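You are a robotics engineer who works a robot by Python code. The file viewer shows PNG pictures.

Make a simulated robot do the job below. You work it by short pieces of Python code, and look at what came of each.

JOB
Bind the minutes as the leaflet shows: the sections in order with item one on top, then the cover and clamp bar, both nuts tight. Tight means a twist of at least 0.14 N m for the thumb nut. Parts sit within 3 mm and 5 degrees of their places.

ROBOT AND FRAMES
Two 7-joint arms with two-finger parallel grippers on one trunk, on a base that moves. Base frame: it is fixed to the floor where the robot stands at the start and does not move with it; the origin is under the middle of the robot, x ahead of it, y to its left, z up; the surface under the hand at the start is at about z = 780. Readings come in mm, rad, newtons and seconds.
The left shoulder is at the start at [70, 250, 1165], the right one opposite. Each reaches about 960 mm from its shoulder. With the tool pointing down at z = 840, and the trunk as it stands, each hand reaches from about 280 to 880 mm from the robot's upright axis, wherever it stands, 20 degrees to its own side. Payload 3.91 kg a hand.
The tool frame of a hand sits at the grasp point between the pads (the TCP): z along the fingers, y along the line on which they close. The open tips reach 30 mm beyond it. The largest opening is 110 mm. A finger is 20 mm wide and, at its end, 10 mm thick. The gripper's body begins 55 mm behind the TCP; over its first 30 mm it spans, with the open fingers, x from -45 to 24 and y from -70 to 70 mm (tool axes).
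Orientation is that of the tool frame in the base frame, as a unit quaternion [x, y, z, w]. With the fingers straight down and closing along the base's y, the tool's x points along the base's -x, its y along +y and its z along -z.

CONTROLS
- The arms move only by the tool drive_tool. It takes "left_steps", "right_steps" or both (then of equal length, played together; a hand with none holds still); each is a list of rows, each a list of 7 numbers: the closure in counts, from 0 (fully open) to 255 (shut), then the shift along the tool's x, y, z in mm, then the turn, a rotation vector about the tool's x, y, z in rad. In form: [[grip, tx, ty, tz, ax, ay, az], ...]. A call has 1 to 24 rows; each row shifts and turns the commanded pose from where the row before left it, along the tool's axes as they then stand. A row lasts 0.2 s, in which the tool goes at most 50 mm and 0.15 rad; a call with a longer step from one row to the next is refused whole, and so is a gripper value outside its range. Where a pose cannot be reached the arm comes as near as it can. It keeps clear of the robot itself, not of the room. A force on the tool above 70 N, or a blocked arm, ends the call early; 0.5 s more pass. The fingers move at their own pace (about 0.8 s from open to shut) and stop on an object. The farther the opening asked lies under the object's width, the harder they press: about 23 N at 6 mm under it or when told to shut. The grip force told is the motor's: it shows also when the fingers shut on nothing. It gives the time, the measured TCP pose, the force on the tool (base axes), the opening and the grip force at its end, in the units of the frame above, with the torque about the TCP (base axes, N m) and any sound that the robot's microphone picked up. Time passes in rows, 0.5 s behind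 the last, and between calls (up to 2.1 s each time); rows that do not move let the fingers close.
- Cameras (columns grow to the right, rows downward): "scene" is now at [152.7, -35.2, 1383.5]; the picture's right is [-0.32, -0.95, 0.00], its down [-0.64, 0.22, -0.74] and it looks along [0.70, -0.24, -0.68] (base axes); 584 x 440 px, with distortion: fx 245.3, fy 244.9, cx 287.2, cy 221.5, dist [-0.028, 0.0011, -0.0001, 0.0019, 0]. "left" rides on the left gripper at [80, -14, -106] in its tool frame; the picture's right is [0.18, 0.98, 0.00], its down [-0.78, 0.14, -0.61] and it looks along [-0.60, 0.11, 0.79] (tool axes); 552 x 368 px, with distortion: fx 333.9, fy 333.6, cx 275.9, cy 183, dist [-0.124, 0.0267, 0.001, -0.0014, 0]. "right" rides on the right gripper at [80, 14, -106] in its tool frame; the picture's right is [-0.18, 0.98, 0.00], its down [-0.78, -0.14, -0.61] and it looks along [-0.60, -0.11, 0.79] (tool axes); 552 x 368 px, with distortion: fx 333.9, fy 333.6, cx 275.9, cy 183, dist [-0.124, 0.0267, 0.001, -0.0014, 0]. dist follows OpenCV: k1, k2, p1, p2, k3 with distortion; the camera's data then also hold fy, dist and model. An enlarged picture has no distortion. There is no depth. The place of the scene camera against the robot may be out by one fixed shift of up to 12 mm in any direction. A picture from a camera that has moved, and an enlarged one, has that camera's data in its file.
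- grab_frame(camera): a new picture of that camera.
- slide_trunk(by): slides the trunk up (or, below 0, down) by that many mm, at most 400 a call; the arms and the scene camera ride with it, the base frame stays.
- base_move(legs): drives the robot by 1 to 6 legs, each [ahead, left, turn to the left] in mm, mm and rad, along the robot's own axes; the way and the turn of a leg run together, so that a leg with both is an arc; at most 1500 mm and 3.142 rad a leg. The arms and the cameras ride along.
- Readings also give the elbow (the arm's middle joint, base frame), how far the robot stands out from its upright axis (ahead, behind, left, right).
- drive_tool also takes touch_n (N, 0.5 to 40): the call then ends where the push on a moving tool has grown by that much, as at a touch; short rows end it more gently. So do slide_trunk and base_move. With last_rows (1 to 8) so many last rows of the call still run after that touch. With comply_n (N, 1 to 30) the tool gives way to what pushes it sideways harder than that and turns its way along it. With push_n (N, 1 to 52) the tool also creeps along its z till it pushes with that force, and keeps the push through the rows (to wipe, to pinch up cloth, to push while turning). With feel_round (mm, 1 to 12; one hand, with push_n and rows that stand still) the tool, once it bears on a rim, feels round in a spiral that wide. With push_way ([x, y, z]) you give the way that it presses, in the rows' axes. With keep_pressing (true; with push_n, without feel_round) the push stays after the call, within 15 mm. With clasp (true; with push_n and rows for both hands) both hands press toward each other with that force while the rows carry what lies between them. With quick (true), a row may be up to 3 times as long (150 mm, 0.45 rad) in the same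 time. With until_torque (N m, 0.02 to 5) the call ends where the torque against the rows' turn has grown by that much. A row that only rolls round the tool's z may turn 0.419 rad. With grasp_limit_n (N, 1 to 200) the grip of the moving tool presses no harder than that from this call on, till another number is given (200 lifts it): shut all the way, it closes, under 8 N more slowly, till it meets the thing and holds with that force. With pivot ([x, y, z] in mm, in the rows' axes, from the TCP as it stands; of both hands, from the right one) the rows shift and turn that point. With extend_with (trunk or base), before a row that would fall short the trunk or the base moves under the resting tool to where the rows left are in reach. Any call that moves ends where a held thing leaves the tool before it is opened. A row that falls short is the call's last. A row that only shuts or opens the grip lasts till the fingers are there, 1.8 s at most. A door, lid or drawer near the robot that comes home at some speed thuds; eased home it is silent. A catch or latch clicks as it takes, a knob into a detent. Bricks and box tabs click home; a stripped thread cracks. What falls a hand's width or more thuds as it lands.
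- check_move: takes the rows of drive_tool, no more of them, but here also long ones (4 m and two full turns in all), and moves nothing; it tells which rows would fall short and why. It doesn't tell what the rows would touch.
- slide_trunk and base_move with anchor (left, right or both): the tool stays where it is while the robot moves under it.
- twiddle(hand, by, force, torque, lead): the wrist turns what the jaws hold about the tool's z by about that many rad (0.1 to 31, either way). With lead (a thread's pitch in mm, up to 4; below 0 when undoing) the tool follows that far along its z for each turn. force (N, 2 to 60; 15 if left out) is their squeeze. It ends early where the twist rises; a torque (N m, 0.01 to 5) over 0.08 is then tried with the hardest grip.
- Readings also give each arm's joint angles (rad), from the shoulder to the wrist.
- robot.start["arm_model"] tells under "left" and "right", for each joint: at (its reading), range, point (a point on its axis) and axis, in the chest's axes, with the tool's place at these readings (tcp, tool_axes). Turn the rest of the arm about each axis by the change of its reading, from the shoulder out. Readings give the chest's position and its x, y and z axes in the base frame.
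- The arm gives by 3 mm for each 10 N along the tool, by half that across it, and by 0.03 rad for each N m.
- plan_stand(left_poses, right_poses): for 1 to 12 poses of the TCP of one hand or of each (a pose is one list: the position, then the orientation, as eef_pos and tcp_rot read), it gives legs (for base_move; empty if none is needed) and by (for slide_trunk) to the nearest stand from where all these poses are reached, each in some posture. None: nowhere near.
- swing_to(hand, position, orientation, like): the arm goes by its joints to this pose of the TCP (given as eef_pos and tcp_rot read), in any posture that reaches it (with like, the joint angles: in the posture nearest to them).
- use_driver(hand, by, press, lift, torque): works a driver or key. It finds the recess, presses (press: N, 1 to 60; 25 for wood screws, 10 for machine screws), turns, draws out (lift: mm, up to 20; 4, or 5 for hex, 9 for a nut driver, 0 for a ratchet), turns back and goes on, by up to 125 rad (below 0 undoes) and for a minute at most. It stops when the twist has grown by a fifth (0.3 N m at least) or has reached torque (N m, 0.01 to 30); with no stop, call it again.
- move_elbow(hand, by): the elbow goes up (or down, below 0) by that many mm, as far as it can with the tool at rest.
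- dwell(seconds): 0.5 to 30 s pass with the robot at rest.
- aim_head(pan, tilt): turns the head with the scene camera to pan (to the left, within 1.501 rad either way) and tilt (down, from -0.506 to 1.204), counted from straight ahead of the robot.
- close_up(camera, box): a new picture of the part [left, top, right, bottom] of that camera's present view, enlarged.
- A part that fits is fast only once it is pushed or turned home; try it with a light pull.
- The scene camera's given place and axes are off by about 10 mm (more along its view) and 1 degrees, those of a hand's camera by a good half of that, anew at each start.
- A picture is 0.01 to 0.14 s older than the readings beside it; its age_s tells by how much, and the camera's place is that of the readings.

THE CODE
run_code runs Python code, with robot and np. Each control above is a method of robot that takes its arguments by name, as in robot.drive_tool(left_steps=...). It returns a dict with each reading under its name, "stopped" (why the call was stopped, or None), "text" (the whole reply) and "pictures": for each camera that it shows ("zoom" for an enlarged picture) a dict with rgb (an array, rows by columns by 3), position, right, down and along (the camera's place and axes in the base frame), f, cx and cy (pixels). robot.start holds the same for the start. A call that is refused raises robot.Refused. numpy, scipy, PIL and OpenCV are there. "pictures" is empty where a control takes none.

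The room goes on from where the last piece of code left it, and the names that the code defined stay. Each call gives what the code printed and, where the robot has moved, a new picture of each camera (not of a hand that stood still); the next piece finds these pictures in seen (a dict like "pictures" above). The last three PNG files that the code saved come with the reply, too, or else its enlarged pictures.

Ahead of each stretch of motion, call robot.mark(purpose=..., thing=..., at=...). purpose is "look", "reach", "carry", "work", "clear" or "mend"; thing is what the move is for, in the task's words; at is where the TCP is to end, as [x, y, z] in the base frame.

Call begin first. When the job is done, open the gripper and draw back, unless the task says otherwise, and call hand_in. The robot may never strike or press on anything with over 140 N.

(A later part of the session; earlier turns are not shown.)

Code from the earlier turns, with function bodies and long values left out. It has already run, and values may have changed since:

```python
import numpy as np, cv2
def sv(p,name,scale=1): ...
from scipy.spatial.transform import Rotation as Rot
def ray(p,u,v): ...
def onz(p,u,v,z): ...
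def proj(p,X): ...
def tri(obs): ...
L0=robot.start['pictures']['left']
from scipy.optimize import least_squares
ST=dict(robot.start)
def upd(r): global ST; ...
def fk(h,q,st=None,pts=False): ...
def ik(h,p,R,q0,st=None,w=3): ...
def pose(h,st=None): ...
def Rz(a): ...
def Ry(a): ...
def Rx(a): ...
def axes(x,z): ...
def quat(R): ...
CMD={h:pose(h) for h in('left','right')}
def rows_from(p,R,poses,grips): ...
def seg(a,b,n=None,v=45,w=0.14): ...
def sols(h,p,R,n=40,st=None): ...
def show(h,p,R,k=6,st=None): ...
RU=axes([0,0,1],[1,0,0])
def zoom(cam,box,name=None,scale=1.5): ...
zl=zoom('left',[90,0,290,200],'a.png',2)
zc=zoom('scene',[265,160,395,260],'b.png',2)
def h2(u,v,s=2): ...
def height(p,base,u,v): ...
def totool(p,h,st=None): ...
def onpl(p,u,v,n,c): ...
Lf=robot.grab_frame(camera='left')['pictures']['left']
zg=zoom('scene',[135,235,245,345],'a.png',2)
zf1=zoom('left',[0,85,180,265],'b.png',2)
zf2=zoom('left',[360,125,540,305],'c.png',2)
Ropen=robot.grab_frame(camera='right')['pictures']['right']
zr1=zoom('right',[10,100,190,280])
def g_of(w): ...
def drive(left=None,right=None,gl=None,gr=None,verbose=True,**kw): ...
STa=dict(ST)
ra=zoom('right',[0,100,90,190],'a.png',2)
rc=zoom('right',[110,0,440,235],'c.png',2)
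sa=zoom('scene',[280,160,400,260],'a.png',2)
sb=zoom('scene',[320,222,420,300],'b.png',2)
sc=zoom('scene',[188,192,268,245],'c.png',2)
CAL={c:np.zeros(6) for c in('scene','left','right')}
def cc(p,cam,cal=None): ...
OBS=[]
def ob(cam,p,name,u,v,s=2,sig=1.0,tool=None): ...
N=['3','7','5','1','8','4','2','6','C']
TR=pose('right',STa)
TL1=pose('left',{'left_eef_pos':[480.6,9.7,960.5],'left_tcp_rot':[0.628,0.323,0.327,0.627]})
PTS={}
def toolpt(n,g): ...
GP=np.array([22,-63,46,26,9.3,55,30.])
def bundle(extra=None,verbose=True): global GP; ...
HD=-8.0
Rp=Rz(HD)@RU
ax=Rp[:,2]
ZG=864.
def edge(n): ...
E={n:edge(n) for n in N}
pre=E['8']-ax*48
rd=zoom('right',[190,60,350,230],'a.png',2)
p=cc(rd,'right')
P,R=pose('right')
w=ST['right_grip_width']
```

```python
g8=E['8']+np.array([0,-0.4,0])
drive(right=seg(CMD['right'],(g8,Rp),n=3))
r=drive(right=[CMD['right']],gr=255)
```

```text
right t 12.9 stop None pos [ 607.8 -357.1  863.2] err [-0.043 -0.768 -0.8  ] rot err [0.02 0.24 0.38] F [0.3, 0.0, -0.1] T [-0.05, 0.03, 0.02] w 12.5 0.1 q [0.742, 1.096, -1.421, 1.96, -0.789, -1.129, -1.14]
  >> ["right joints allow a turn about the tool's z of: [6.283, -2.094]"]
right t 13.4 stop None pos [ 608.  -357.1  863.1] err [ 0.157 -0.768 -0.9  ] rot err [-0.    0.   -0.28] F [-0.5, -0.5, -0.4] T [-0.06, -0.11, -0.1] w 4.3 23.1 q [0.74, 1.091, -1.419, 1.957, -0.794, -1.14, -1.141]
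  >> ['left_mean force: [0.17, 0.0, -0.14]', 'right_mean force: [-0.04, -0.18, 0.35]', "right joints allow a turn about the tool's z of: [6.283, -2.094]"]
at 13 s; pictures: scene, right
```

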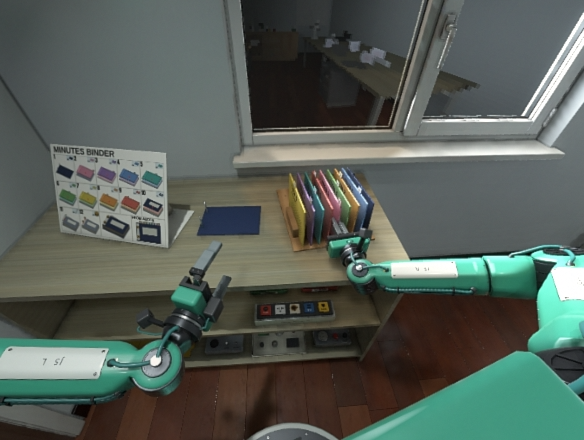

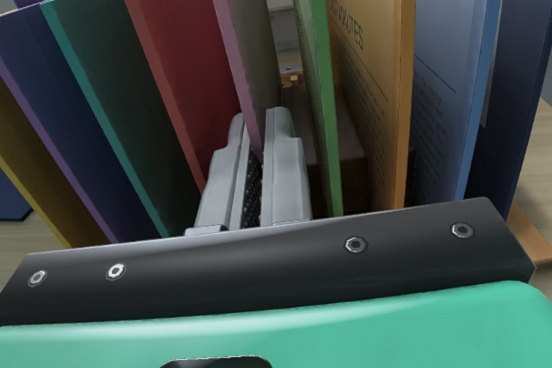

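```python
HH=-30.
def frame(hd):  # r,u,n
    u=Rz(hd)@[1,0,0]; r=Rz(hd)@[0,-1,0]; return r,u,np.array([0,0,1.])
rH,uH,nH=frame(HH)
GL_R,GL_U=38.,-39.   # left TCP relative to the near hole
PLH=np.array([615,-30,1040.]); RLH=axes(-rH,uH)
PRH=PLH+rH*(198-GL_R)+uH*(42.6-GL_U); RRH=axes(uH,-rH)
def out_path(p0):
    a=(p0,Rp)
    ups=[(p0+[0,0,dz]-ax*db,Rp) for dz,db in((12,0),(40,2),(80,6),(120,12),(158,20),(176,26))]
    return ups+seg(ups[-1],(PRH,RRH),w=0.145)
P=out_path(CMD['right'][0])
Lp=[CMD['left']]*5+seg(CMD['left'],(PLH-uH*60,RLH),n=len(P)-5)
print(len(P),PRH)
print(robot.check_move(right_steps=rows_from(*CMD['right'],P,[255]*24),left_steps=rows_from(*CMD['left'],Lp,[200]*24))['text'])
# lowest point of the sheet along the way
for p,R in P:
    c=[p+R@[x,0,z] for x in(-76.6,86) for z in(0,210)]
    print(p.round(),min(k[2] for k in c).round(),c[1].round())
```

```text
20 [ 605.668 -209.364 1040.   ]
every row is in reach
[ 608. -356.  876.] 799.0 [ 816. -386.  799.]
[ 606. -356.  904.] 827.0 [ 814. -385.  827.]
[ 602. -355.  944.] 867.0 [ 810. -385.  867.]
[ 596. -355.  984.] 907.0 [ 804. -384.  907.]
[ 588. -354. 1022.] 945.0 [ 796. -383.  945.]
[ 582. -353. 1040.] 963.0 [ 790. -382.  963.]
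[ 584. -342. 1040.] 951.0 [ 789. -349.  951.]
[ 585. -332. 1040.] 941.0 [ 785. -316.  941.]
[ 587. -322. 1040.] 934.0 [ 780. -282.  934.]
[ 589. -312. 1040.] 930.0 [ 772. -248.  930.]
[ 591. -302. 1040.] 928.0 [ 763. -214.  928.]
[ 592. -291. 1040.] 930.0 [ 753. -181.  930.]
[ 594. -281. 1040.] 935.0 [ 741. -149.  935.]
[ 596. -271. 1040.] 943.0 [ 728. -119.  943.]
[ 597. -261. 1040.] 954.0 [714. -91. 954.]
[ 599. -250. 1040.] 967.0 [700. -65. 967.]
[ 601. -240. 1040.] 982.0 [686. -42. 982.]
[ 602. -230. 1040.] 1000.0 [ 671.  -21. 1000.]
[ 604. -220. 1040.] 1019.0 [ 658.   -4. 1019.]
[ 606. -209. 1040.] 1040.0 [ 644.   11. 1040.]
at 13 s; pictures: scene
```

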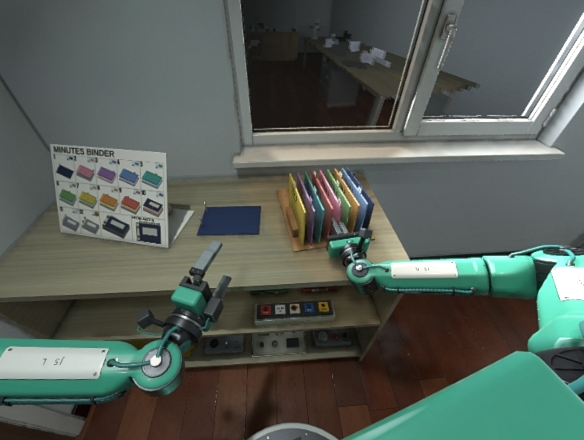

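```python
def RR(yaw,roll): return Rz(yaw)@Rx(roll)@RU
print(np.abs(RR(HH+90,90)-RRH).max())
def out_path(p0):
    ups=[(p0+[0,0,dz]-ax*db,Rp) for dz,db in((12,0),(42,2),(84,6),(126,12),(162,20))]
    top=p0+[0,0,1040-p0[2]]-ax*26
    ups.append((top,RR(HD,3)))
    n=14
    for t in np.arange(1,n+1)/n:
        ups.append((top+(PRH-top)*t,RR(HD+(HH+90-HD)*t,3+87*t)))
    return ups
P=out_path(CMD['right'][0])
Lp=[CMD['left']]*5+seg(CMD['left'],(PLH-uH*60,RLH),n=len(P)-5)
print([min((p+R@[x,0,z])[2] for x in(-76.6,86) for z in(0,210)).round() for p,R in P])
c=robot.check_move(right_steps=rows_from(*CMD['right'],P,[255]*24),left_steps=rows_from(*CMD['left'],Lp,[200]*24))['text'];print(c)
if 'every row' in c:
    robot.mark(purpose='carry',thing='section item 8, to the left hand',at=PRH.tolist())
    drive(left=Lp,right=P,gl=[0]*5+[g_of(20)]*15,gr=255)
    h1=zoom('scene',[150,120,330,240],'a.png',2)
```

```text
2.7755575615628914e-16
[np.float64(799.0), np.float64(829.0), np.float64(871.0), np.float64(913.0), np.float64(949.0), np.float64(964.0), np.float64(964.0), np.float64(966.0), np.float64(969.0), np.float64(972.0), np.float64(977.0), np.float64(982.0), np.float64(987.0), np.float64(994.0), np.float64(1000.0), np.float64(1008.0), np.float64(1016.0), np.float64(1024.0), np.float64(1032.0), np.float64(1040.0)]
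every row is in reach
left t 17.9 stop None pos [ 561.7   -0.8 1038. ] err [-1.338 -0.8   -2.   ] rot err [ 0.21  0.12 -0.09] F [0.4, -0.5, -0.4] T [0.0, -0.02, -0.02] w 19.4 0.1 q [1.468, 0.586, -1.847, 2.218, -0.367, -1.159, 0.227]
right t 17.9 stop None pos [ 604.8 -208.3 1040.3] err [-0.868  1.064  0.3  ] rot err [ 0.18  0.04 -0.08] F [-0.7, 0.1, -1.3] T [-0.11, 0.04, 0.01] w 4.3 23.0 q [0.785, 1.108, -0.93, 1.939, -0.426, 0.33, 0.101]
  >> ["left joints allow a turn about the tool's z of: [4.014, -4.712]", "right joints allow a turn about the tool's z of: [4.189, -3.665]"]
at 18 s; pictures: scene, right, left, a.png
```

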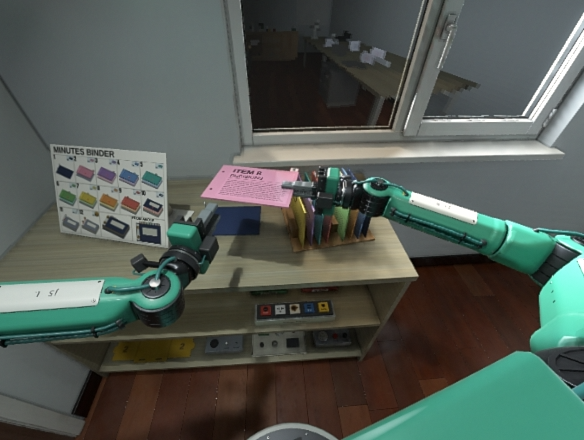

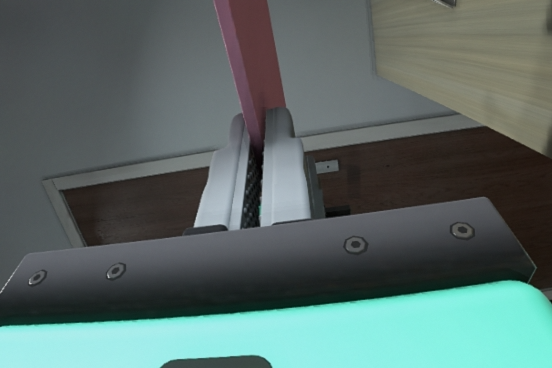

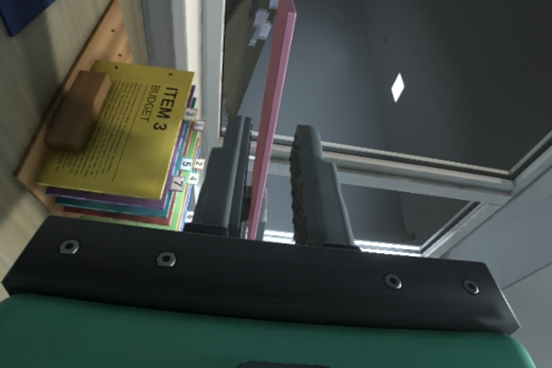

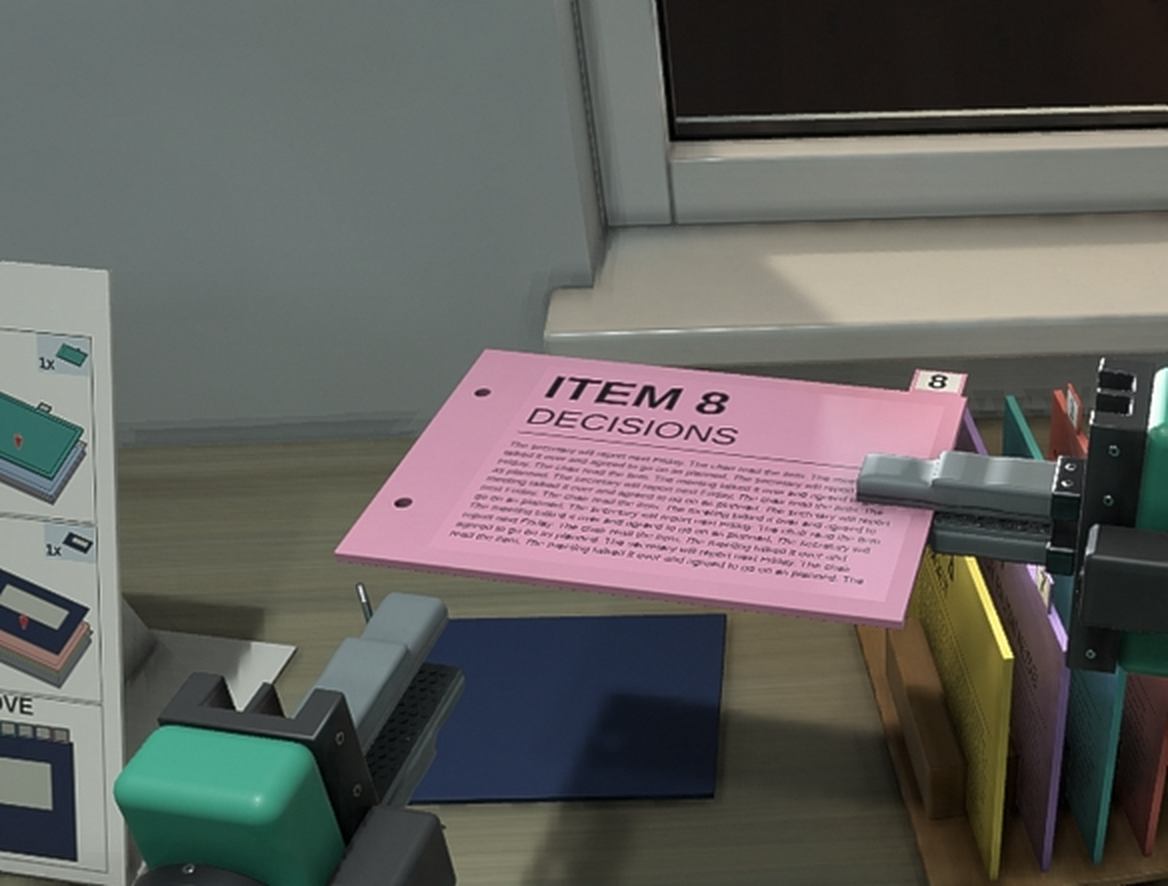

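```python
STh=dict(ST)
p=cc(h1,'scene')
cs={'NL':(334,552),'FL':(486,349),'FR':(967,397),'NR':(904,620),'hn':(403,503),'hf':(482,393)}
for k,q in cs.items(): X=onz(p,*h2(*q),1042); print(k,X,((X-PLH)@rH).round(1),((X-PLH)@uH).round(1))
l1=zoom('left',[210,0,350,150],'a.png',2)
l2=zoom('left',[0,0,215,215],'b.png',2)
h2z=zoom('scene',[195,160,250,205],'c.png',2)
```

```text
NL [ 645.558   11.196 1042.   ] -51.0 5.9
FL [ 772.466  -62.416 1042.   ] -50.7 152.6
FR [ 667.989 -244.254 1042.   ] 159.1 153.0
NR [ 540.701 -171.911 1042.   ] 160.0 6.6
hn [ 668.407  -15.945 1042.   ] -38.9 39.2
hf [ 737.184  -55.586 1042.   ] -38.9 118.6
at 18 s; pictures: a.png, b.png, c.png
```

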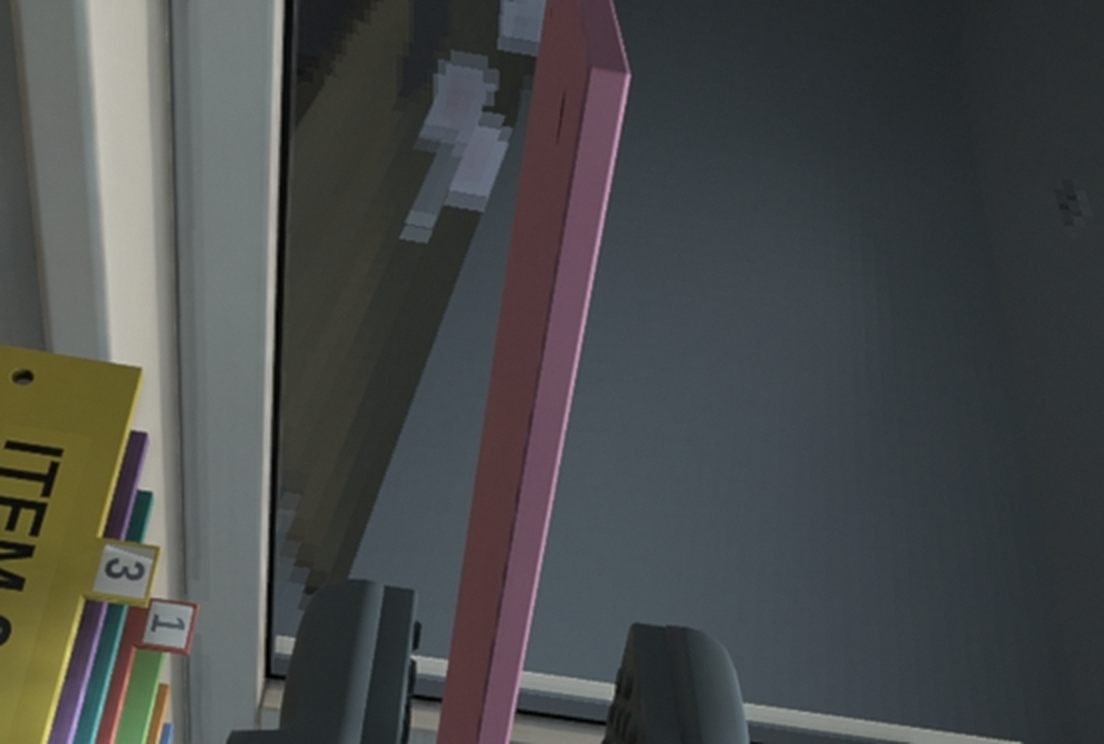

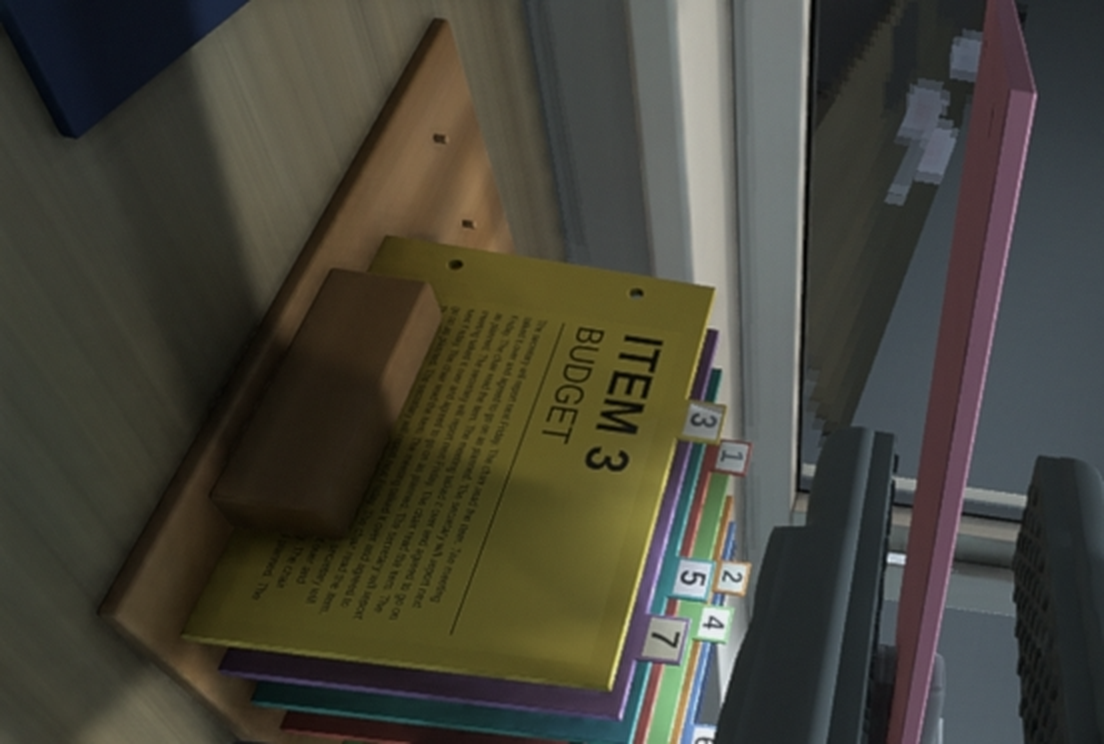

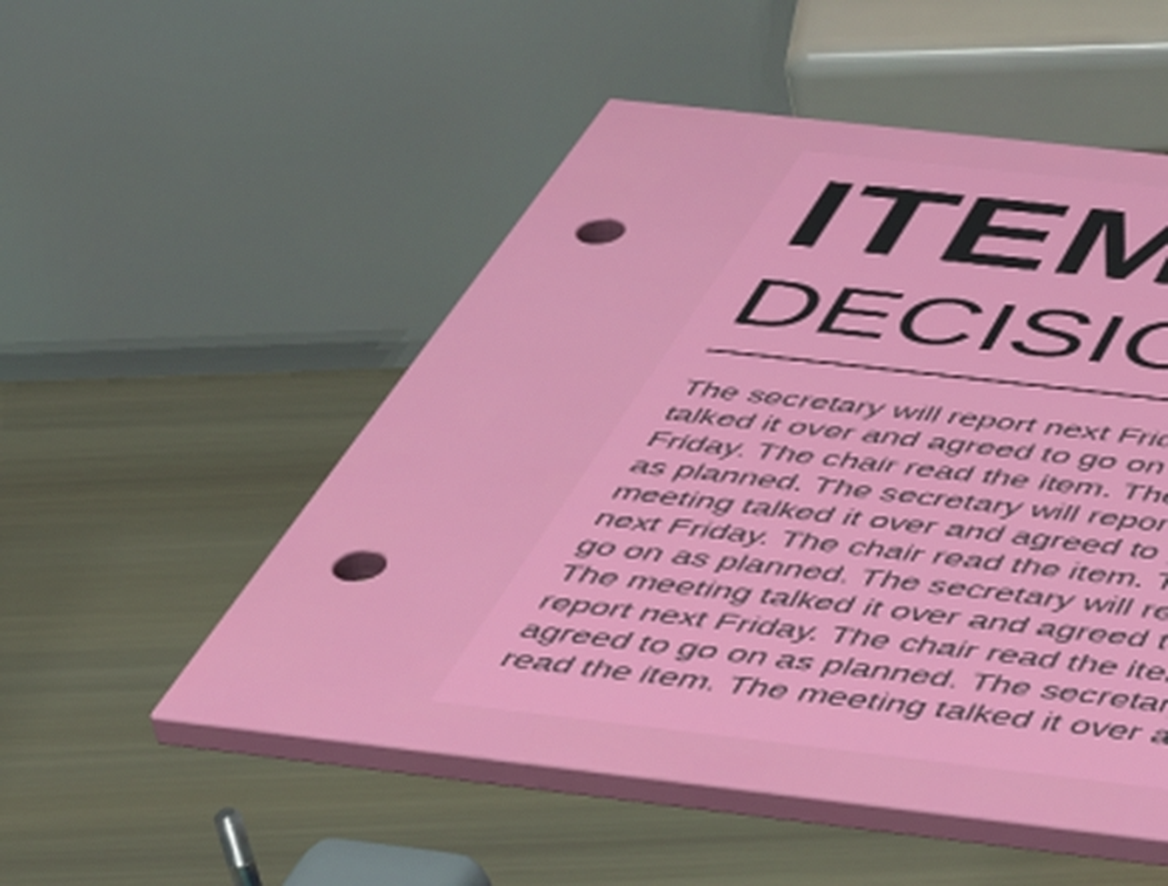

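```python
p=cc(l2,'left')
for n in('FR','NR','y_ft','y_nt','y_h1','y_h2','rk'): print(n,(proj(p,PTS[n])+.5)*2)
for n,q in(('FR',(76,137)),('y_ft',(714,288)),('y_nt',(611,688)),('y_h1',(637,293)),('y_h2',(456,264))): ob('left',l2,n,*q,sig=1.2)
ob('scene',h2z,'k8NL',150,717,sig=1.5);ob('left',l1,'k8NL',631,73,sig=1.5)
ob('scene',h2z,'k8NLb',156,742,sig=1.5);ob('left',l1,'k8NLb',591,68,sig=1.5)
ob('scene',h2z,'pft',226,815,sig=1.5)
TL2=pose('left',STh)
s=bundle()
for n in('k8NL','k8NLb','pnt','pft','pnb','NL'): print(n,PTS[n])
# sheet pose by known size
SH={'NL':(-12,-34,2),'FL':(-12,114,2),'FR':(198,114,2),'NR':(198,-34,2),'hn':(0,0,2),'hf':(0,80,2),'NLb':(-12,-34,-2),'hnb':(0,0,-2),'hfb':(0,80,-2),'FLb':(-12,114,-2),'NRb':(198,-34,-2)}
def fitsheet(obs,O0,F0,prior=(5,5,5,.05,.05,.05)):
    def f(x):
        F=F0@Rot.from_rotvec(x[3:]).as_matrix();O=O0+F0@x[:3];r=[]
        for p,n,u,v in obs:
            X=O+F@np.array(SH[n]); d=(X-p['position'])@p['along']
            r+=list((proj(p,X)-[u,v])*d/p['f']/0.2)
        return np.r_[r,x/np.array(prior)]
    s=least_squares(f,np.zeros(6)); x=s.x
    return O0+F0@x[:3],F0@Rot.from_rotvec(x[3:]).as_matrix(),x,(s.fun[:-6]*0.2).round(2)
a,b,l=cc(h1,'scene'),cc(h2z,'scene'),cc(l1,'left')
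obs=[(a,'FR',*h2(967,397)),(a,'NR',*h2(904,620)),(b,'NL',*h2(150,717)),(b,'FL',*h2(611,98)),(b,'hn',*h2(359,566)),(b,'hf',*h2(601,231)),(l,'NL',*h2(631,73)),(l,'NLb',*h2(591,68)),(l,'hnb',*h2(561,117))]
F0=np.stack([rH,uH,nH],1);O0=PLH-GL_R*rH-GL_U*uH
O,F,x,res=fitsheet(obs,O0,F0);print(x[:3],np.degrees(x[3:]),res)
print('left tcp target',O+F@[GL_R,GL_U,0])
```

```text
FR [299.438 -58.959]
NR [ 62.439 126.866]
y_ft [711.079 285.504]
y_nt [600.682 690.194]
y_h1 [634.087 291.619]
y_h2 [448.315 263.312]
rk [ 94.629 611.3  ]
cost 277.43374337369954 255
scene [-1.808 -1.181 -9.46 ] [-0.475  0.218  0.22 ]
left [ 3.395 -0.144 -1.783] [-0.642 -0.487  0.919]
right [5.475 5.695 3.141] [-0.696  0.163 -0.11 ]
[ 23.224 -64.264  45.8    25.191   9.24   55.73   29.403]
[('left', 'NR', array([-2.4,  0.1])), ('left', 'NL', array([1.6, 1.5])), ('left', 'y_nt', array([ 0. , -2.2])), ('scene', 'y_h2', array([-0.4, -2.7])), ('left', 'rk', array([2.2, 0.2])), ('left', 'FR', array([ 125. , -107.6])), ('left', 'y_nt', array([-4.3,  0.5])), ('left', 'y_h2', array([-2.9,  0.1]))]
k8NL [ 643.939   10.948 1043.204]
k8NLb [ 643.778   10.988 1039.377]
pnt [825.398  48.879 837.991]
pft [901.683  24.739 837.982]
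pnb [825.369  48.94  783.786]
NL [795.139  71.628 783.765]
[-0.118 -0.46   0.889] [-0.557  0.005  0.29 ] [ 0.43 -0.    0.14  0.02 -0.17 -0.06 -0.26  0.09  0.13 -0.11 -0.11  0.03 -0.08  0.07 -0.08 -0.15  0.08 -0.1 ]
left tcp target [ 614.731  -29.935 1041.264]
at 18 s; pictures: none, as the robot has not moved
```

```python
OBS[:]=[o for o in OBS if not(o[0]=='left' and o[4]=='FR')]
s=bundle(verbose=False)
tg_=PLH+[0.5,0.3,2.5]
robot.mark(purpose='reach',thing='section item 8, taken over by the left hand',at=tg_.tolist())
drive(left=seg(CMD['left'],(tg_,RLH),n=3))
drive(left=[CMD['left']],gl=255)
robot.mark(purpose='clear',thing='section item 8',at=(PRH+rH*45).tolist())
drive(right=[CMD['right']],gr=g_of(16))
```

```text
left t 18.8 stop None pos [ 615.   -29.6 1042.7] err [-0.5  0.1  0.2] rot err [0.21 0.12 0.05] F [0.6, 0.2, -0.4] T [-0.02, 0.02, 0.0] w 19.4 0.1 q [1.487, 0.506, -1.813, 2.049, -0.321, -1.063, 0.244]
  >> ["left joints allow a turn about the tool's z of: [4.014, -4.363]"]
left t 19.8 stop None pos [ 613.9  -29.9 1042.1] err [-1.6 -0.2 -0.4] rot err [0.5  0.1  0.09] F [0.7, 0.0, 0.2] T [0.11, -0.03, 0.03] w 3.8 22.8 q [1.489, 0.506, -1.815, 2.049, -0.316, -1.065, 0.241]
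  >> ['left_mean force: [0.01, 0.06, -0.22]', 'right_mean force: [0.27, -0.13, -0.28]', "left joints allow a turn about the tool's z of: [4.014, -4.363]"]
right t 20.5 stop None pos [ 606.2 -208.9 1039.6] err [ 0.532  0.464 -0.4  ] rot err [ 0.14  0.21 -0.25] F [0.3, -0.2, -0.4] T [0.02, -0.01, -0.02] w 15.9 0.0 q [0.789, 1.11, -0.932, 1.941, -0.426, 0.328, 0.105]
  >> ['left_mean force: [-0.26, 0.27, 0.44]', 'right_mean force: [-0.01, -0.29, 0.1]', "right joints allow a turn about the tool's z of: [4.189, -3.665]"]
at 21 s; pictures: scene, right, left
```

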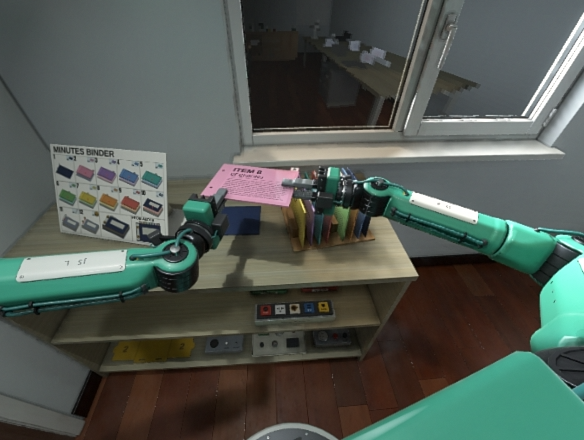

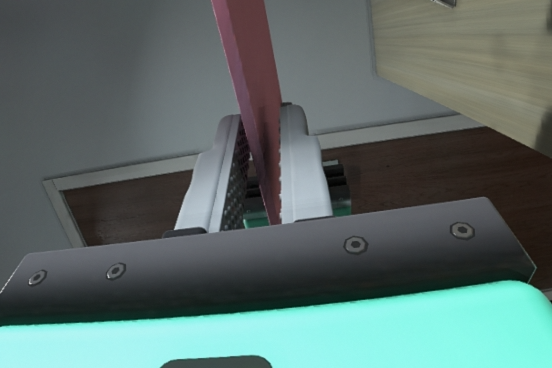

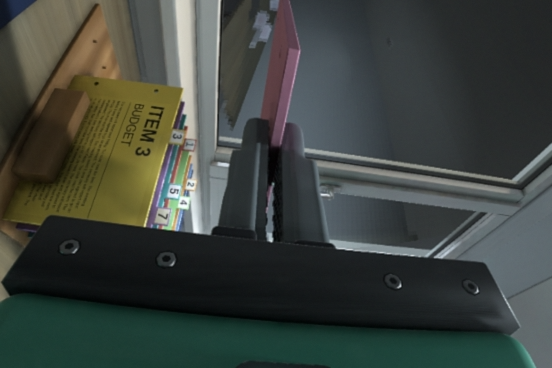

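```python
print(ST['left_force'],ST['left_ft_torque'])
r1=zoom('right',[170,0,350,230],'a.png',2)
l1=zoom('left',[210,0,350,160],'b.png',2)
h1=zoom('scene',[190,150,320,230],'c.png',2)
```

```text
[0.7, 0.5, -0.1] [0.09, 0.0, 0.02]
at 21 s; pictures: a.png, b.png, c.png
```

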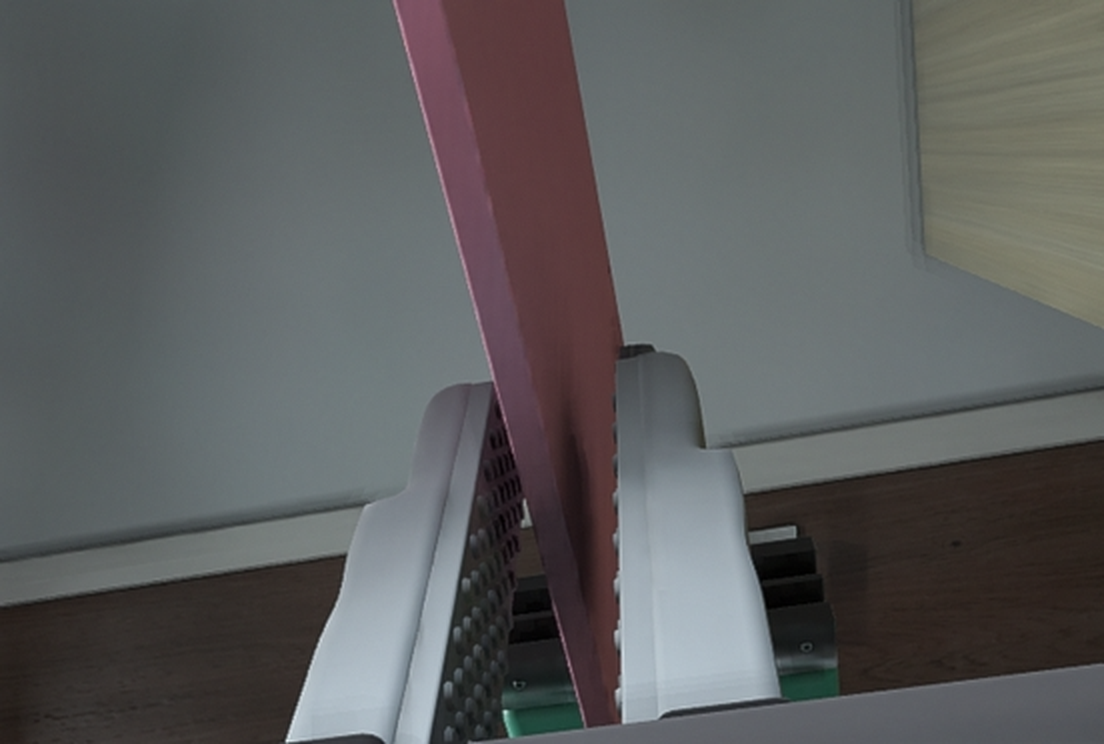

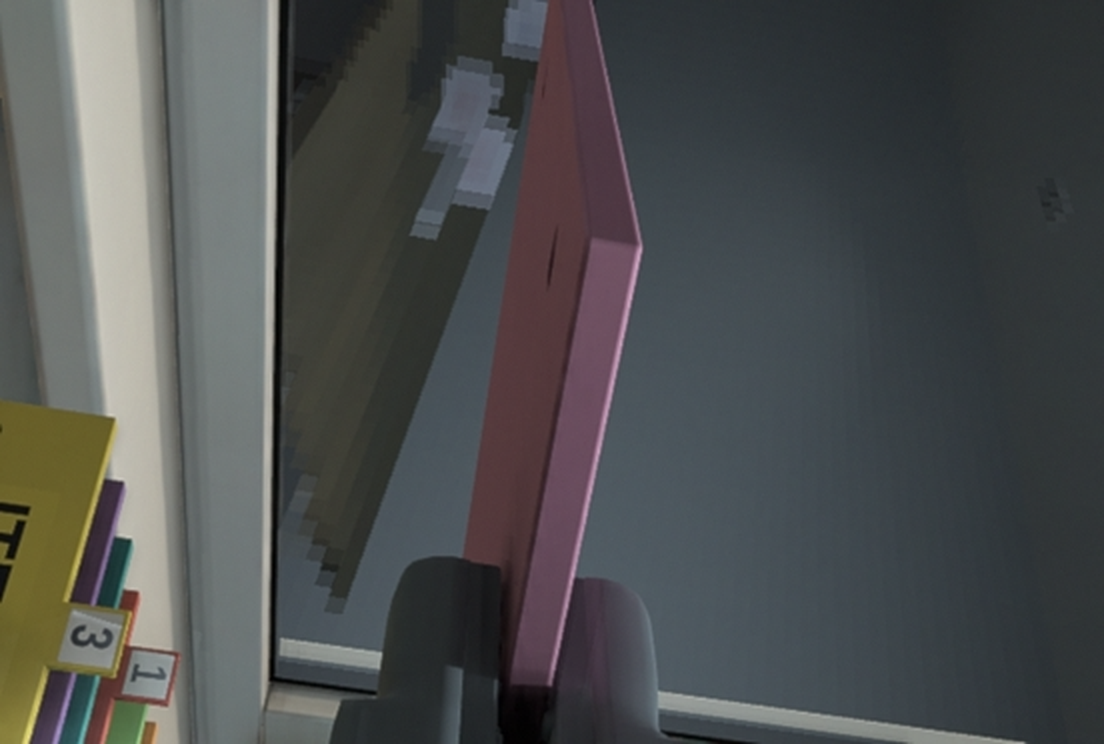

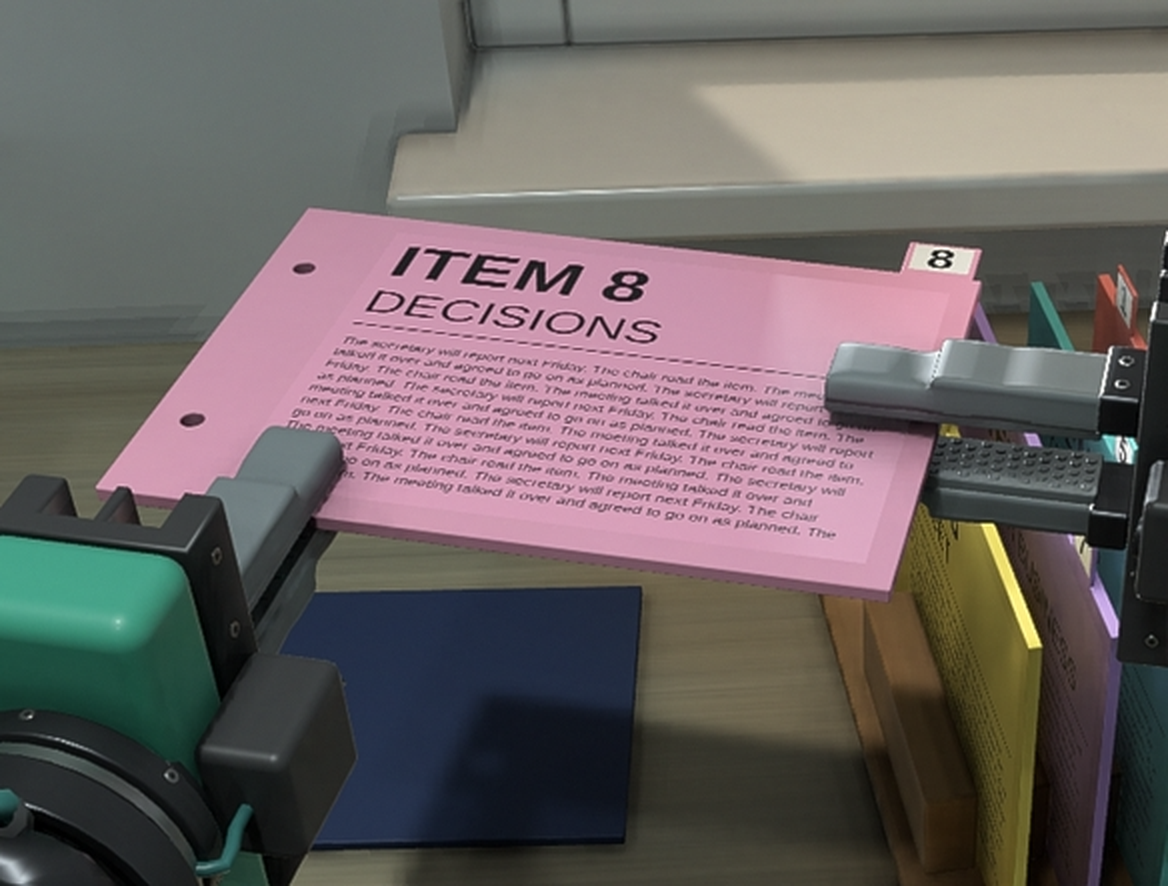

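```python
a,l=cc(h1,'scene'),cc(l1,'left')
obs=[(a,'FR',*h2(981,281)),(a,'NR',*h2(890,592)),(a,'NL',*h2(96,490)),(a,'FL',*h2(308,208)),(a,'hn',*h2(192,420)),(a,'hf',*h2(304,268)),(l,'NL',*h2(642,246)),(l,'NLb',*h2(590,237)),(l,'hnb',*h2(553,256)),(l,'hfb',*h2(545,77))]
O,F,x,res=fitsheet(obs,O0,F0);print(x[:3],np.degrees(x[3:]),res)
PL,RLm=pose('left')
Ot,Ft=RLm.T@(O-PL),RLm.T@F; print(Ot,Ft)
def postframe():
    a=(PTS['pnt']+PTS['pnb'])/2;b=(PTS['pft']+PTS['pfb'])/2
    hd=np.degrees(np.arctan2(b[1]-a[1],b[0]-a[0])); r_,u_,n_=frame(hd); m=(a+b)/2-40*u_
    return np.array([m[0],m[1],0]),np.stack([r_,u_,n_],1),hd
PB,FB,hd=postframe();print(PB,hd,PTS['pnt'],PTS['pnb'])
def tool_for(Ow,Fw,Ot,Ft):
    R=Fw@Ft.T; return Ow-R@Ot,R
hov=tool_for(PB+[0,0,853],FB,Ot,Ft);print(hov)
def back_path(n,ahead=48):
    p0=CMD['right'][0]
    P=[(p0+rH*d,RRH) for d in(15,42)]
    a=P[-1][0]; b=E[n]-ax*ahead; k=14
    c=E[n]-ax*(ahead+45)+[0,0,70]   # bezier handle, in front of the rack
    c0=a+np.array([-60,-20,-10])
    for t in np.arange(1,k+1)/k:
        q=(1-t)**3*a+3*(1-t)**2*t*c0+3*(1-t)*t*t*(E[n]-ax*(ahead+60)+[0,0,25])+t**3*b
        P.append((q,RR(HH+90+(HD-HH-90)*t,90-90*t)))
    return P
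P=back_path('7')
for p,R in P:
    pts=np.array([p+R@k for k in([0,0,30],[24,55,-55],[24,-55,-55],[-45,0,-55],[100,30,-100],[100,0,-110])])
    loc=(pts-E['8'])@np.stack([ax,np.cross([0,0,1],ax),[0,0,1]],1)
    print(p.round(),[(int(k[0]),int(k[2]+ZG)) for k in loc])
```

```text
[0.487 0.751 2.815] [-0.364  0.642  0.202] [ 0.08  0.07  0.41 -0.08  0.02  0.06  0.05  0.07  0.36  0.42 -0.02  0.33  0.14 -0.3   0.06 -0.35  0.27 -0.1   0.52 -0.01]
[38.048  0.202 40.85 ] [[-1.     0.002 -0.004]
 [-0.004 -0.     1.   ]
 [ 0.002  1.     0.   ]]
[825.721  49.069   0.   ] -17.510064497258266 [825.705  49.048 838.654] [825.697  49.103 784.407]
(array([775.27 ,  25.171, 852.952]), array([[ 0.303,  0.001,  0.953],
       [ 0.953,  0.004, -0.303],
       [-0.004,  1.   ,  0.   ]]))
[ 598. -222. 1040.] [(-16, 1040), (-26, 985), (-26, 1095), (-90, 1040), (27, 1010), (23, 1040)]
[ 585. -246. 1040.] [(-27, 1040), (-36, 985), (-36, 1095), (-100, 1040), (16, 1010), (13, 1040)]
[ 573. -250. 1036.] [(-36, 1035), (-47, 983), (-58, 1093), (-114, 1030), (-3, 1017), (-10, 1047)]
[ 562. -253. 1028.] [(-44, 1028), (-58, 980), (-79, 1087), (-126, 1018), (-23, 1021), (-34, 1050)]
[ 553. -256. 1018.] [(-50, 1017), (-68, 973), (-97, 1077), (-135, 1003), (-44, 1022), (-58, 1050)]
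[ 545. -258. 1005.] [(-55, 1005), (-77, 965), (-113, 1065), (-142, 985), (-64, 1021), (-80, 1048)]
[ 540. -259.  990.] [(-59, 990), (-86, 956), (-126, 1049), (-147, 966), (-83, 1018), (-101, 1043)]
[ 536. -261.  974.] [(-61, 974), (-94, 946), (-137, 1032), (-149, 946), (-101, 1013), (-121, 1036)]
[ 533. -262.  958.] [(-62, 957), (-101, 935), (-144, 1013), (-150, 925), (-118, 1007), (-138, 1028)]
[ 533. -263.  941.] [(-61, 940), (-107, 925), (-148, 993), (-148, 905), (-132, 1000), (-153, 1018)]
[ 534. -263.  924.] [(-58, 923), (-111, 914), (-149, 973), (-145, 885), (-144, 992), (-164, 1008)]
[ 538. -264.  908.] [(-54, 908), (-114, 905), (-147, 953), (-140, 867), (-153, 985), (-171, 998)]
[ 543. -265.  894.] [(-47, 893), (-115, 898), (-141, 934), (-133, 851), (-158, 978), (-175, 988)]
[ 550. -266.  881.] [(-39, 881), (-113, 892), (-131, 916), (-125, 837), (-159, 971), (-174, 978)]
[ 560. -267.  871.] [(-30, 871), (-109, 888), (-119, 901), (-115, 826), (-156, 967), (-168, 970)]
[ 571. -269.  864.] [(-18, 864), (-103, 888), (-103, 888), (-103, 819), (-148, 964), (-158, 964)]
at 21 s; pictures: none, as the robot has not moved
```

```python
PITCH=4.
def Fp(FB,pitch=PITCH): return FB@Rx(-pitch)
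def place_pose(zn,Ot,Ft,pitch=PITCH):
    # near hole mid-plane at height zn
    O=PB+FB[:,1]*40*(1-np.cos(np.radians(pitch)))+[0,0,zn]
    return tool_for(O,Fp(FB,pitch),Ot,Ft)
def carry_path(hov,n):
    a=CMD['left']; S=seg(a,hov,n=1000); out=[]
    for t in np.arange(1,n+1)/n:
        s=t*t*(3-2*t); sxy=min(1,s*1.08); sxy=1-(1-s)**1.5
        p=a[0]+(hov[0]-a[0])*[sxy,sxy,s]
        out.append((p,S[max(0,int(round(sxy*1000))-1)][1]))
    return out
hov=place_pose(854,Ot,Ft)
P=back_path('7')
Lp=[CMD['left']]*2+carry_path(hov,len(P)-2)
c=robot.check_move(right_steps=rows_from(*CMD['right'],P,[200]*24),left_steps=rows_from(*CMD['left'],Lp,[255]*24))['text'];print(c)
if 'every row' in c:
    robot.mark(purpose='carry',thing='section item 8, onto the posts',at=place_pose(832,Ot,Ft)[0].tolist())
    drive(left=Lp,right=P,gl=255,gr=[g_of(16)]*4+[g_of(13)]*12)
    l1=zoom('left',[200,0,330,110],'a.png',2)
    h1=zoom('scene',[185,175,280,240],'b.png',2)
    h2z=zoom('scene',[185,182,235,230],'c.png',2)
```

```text
every row is in reach
left t 24.3 stop None pos [774.   25.  856.2] err [-1.455 -0.112 -0.606] rot err [0.02 0.15 0.01] F [0.2, -0.7, -0.2] T [0.03, 0.04, 0.03] w 3.8 23.1 q [1.229, 0.361, -1.845, 1.374, -0.572, -0.859, 0.529]
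right t 24.3 stop None pos [ 570.6 -268.5  864.1] err [-0.833  0.444  0.1  ] rot err [ 0.16 -0.09 -0.27] F [0.0, -0.2, 0.4] T [0.01, 0.01, 0.0] w 13.0 0.1 q [0.209, 0.796, -0.831, 2.058, -0.908, -1.054, -1.552]
  >> ["left joints allow a turn about the tool's z of: [4.014, -4.712]", "right joints allow a turn about the tool's z of: [4.712, -1.745]"]
at 24 s; pictures: scene, right, left, a.png, b.png, c.png
```

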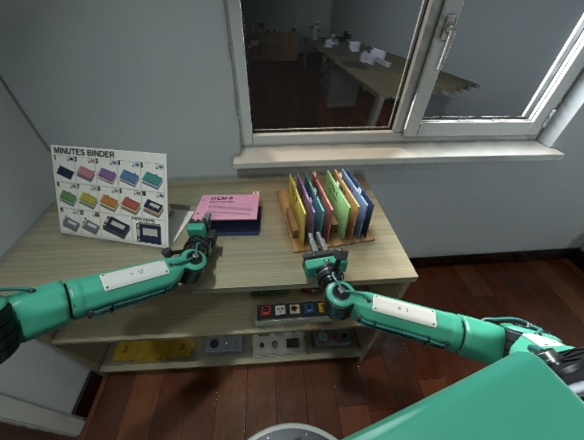

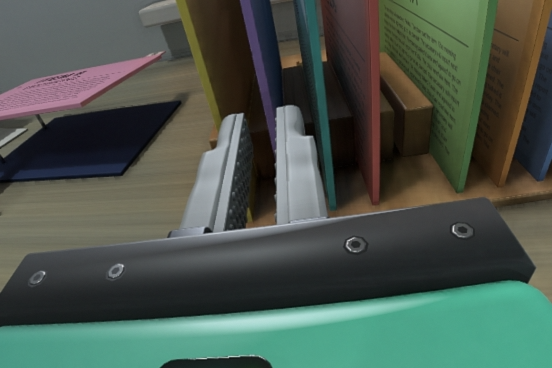

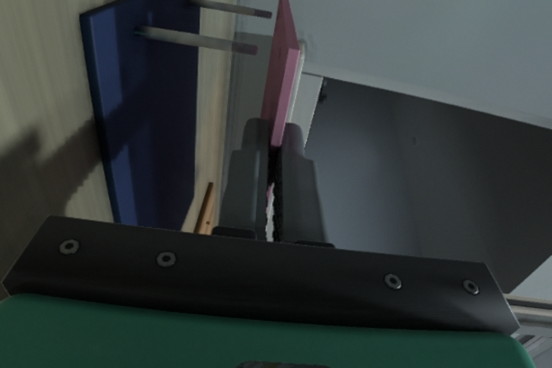

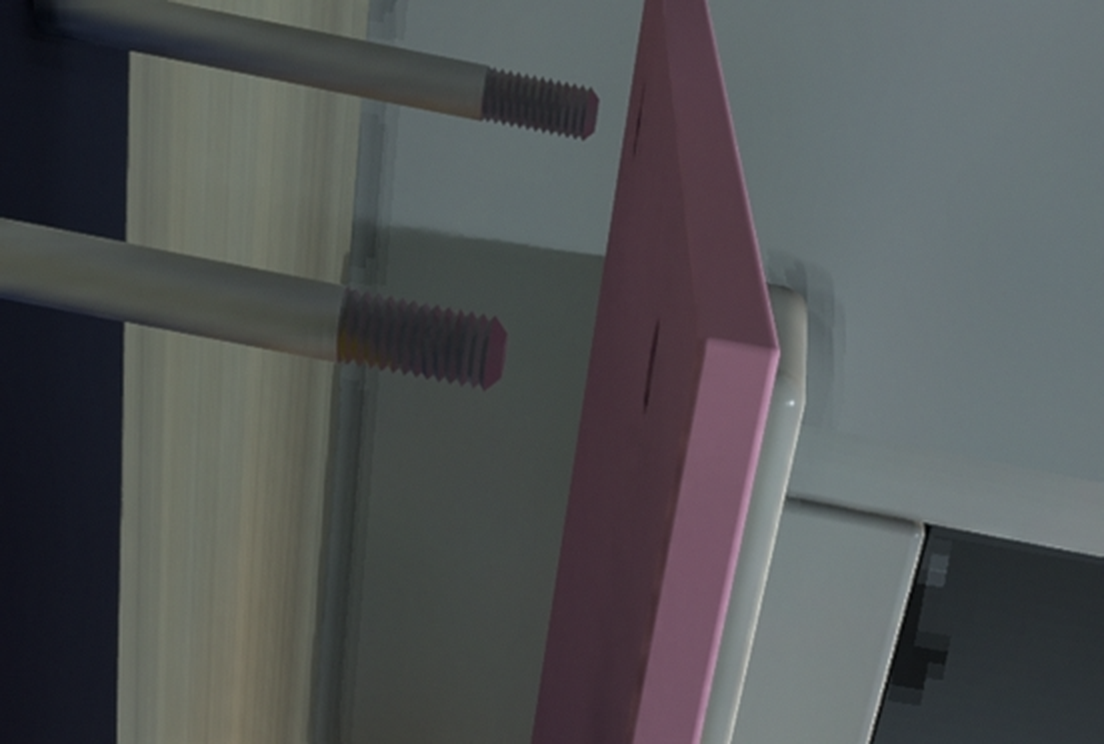

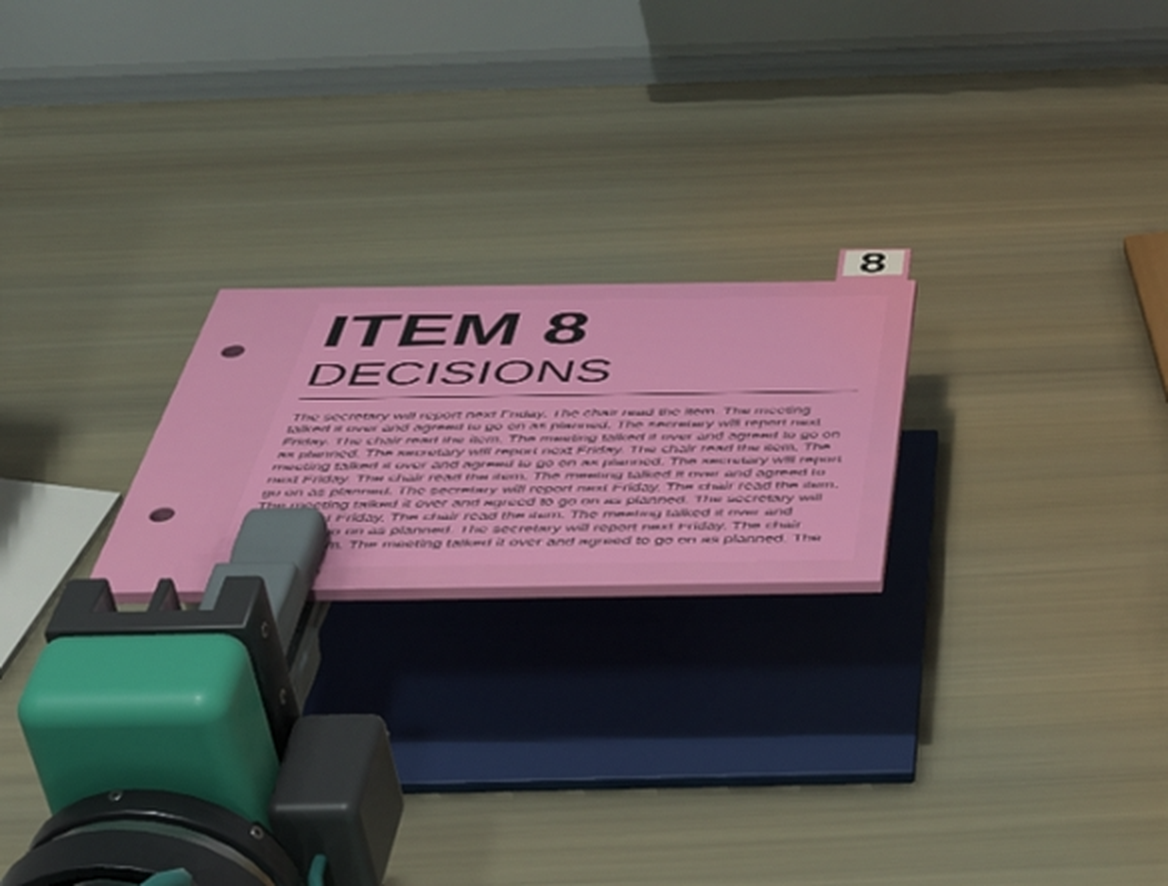

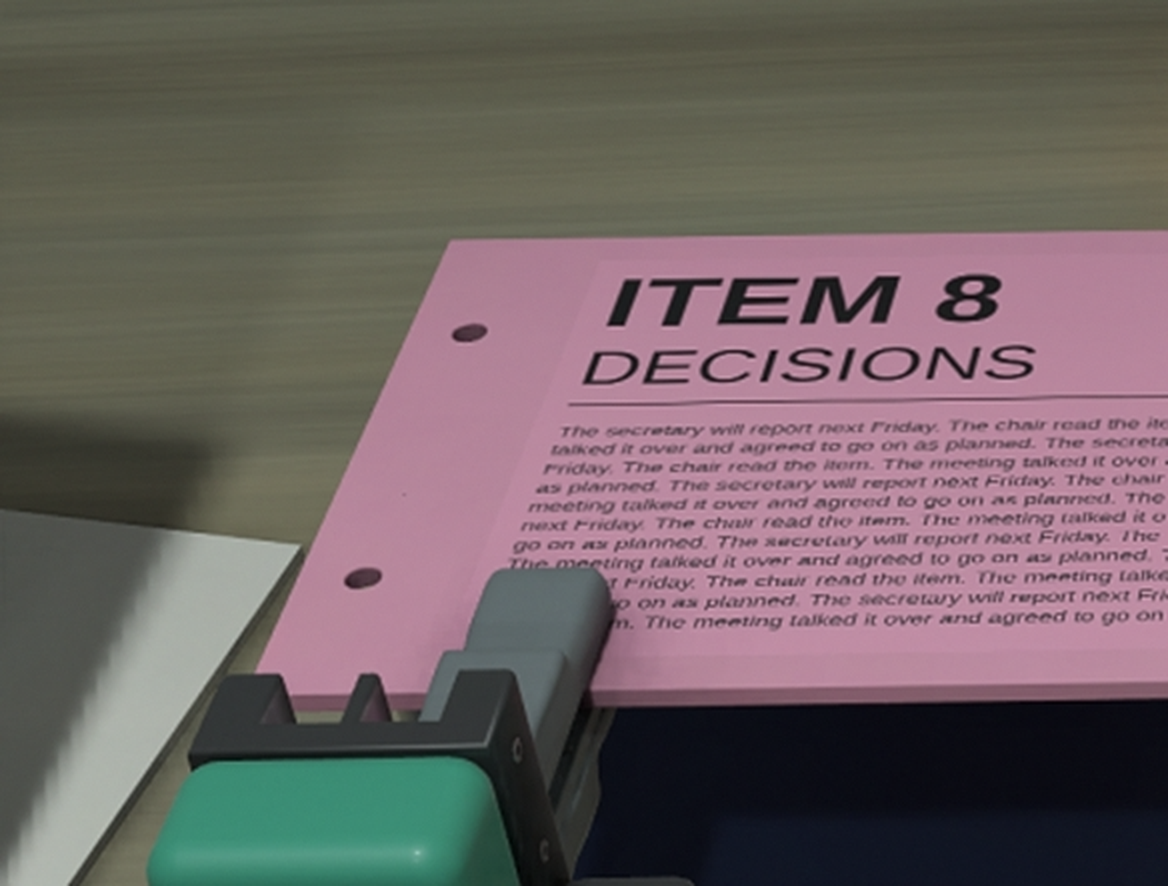

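```python
STv=dict(ST)
l2=zoom('left',[70,0,200,87],'a.png',2)
l3=zoom('left',[225,0,315,60],'b.png',2)
h3=zoom('scene',[235,195,285,242],'c.png',2)
p=cc(l2,'left')
for n in('NL','pnb','pfb','FL'): print(n,(proj(p,PTS[n])+.5)*2)
p=cc(l3,'left')
for n in('pnt','pft'): print(n,(proj(p,PTS[n])+.5)*2)
p=cc(h3,'scene')
for n in('NR','FR'): print(n,(proj(p,PTS[n])+.5)*2)
print((proj(cc(h2z,'scene'),PTS['leaf'])+.5)*2)
```

```text
NL [154.517 100.218]
pnb [542.469 232.089]
pfb [950.922  23.23 ]
FL [1059.701 -184.674]
pnt [340.225 543.31 ]
pft [526.226 136.938]
NR [571.25  736.496]
FR [606.711 216.201]
[300.454 545.887]
at 24 s; pictures: a.png, b.png, c.png
```

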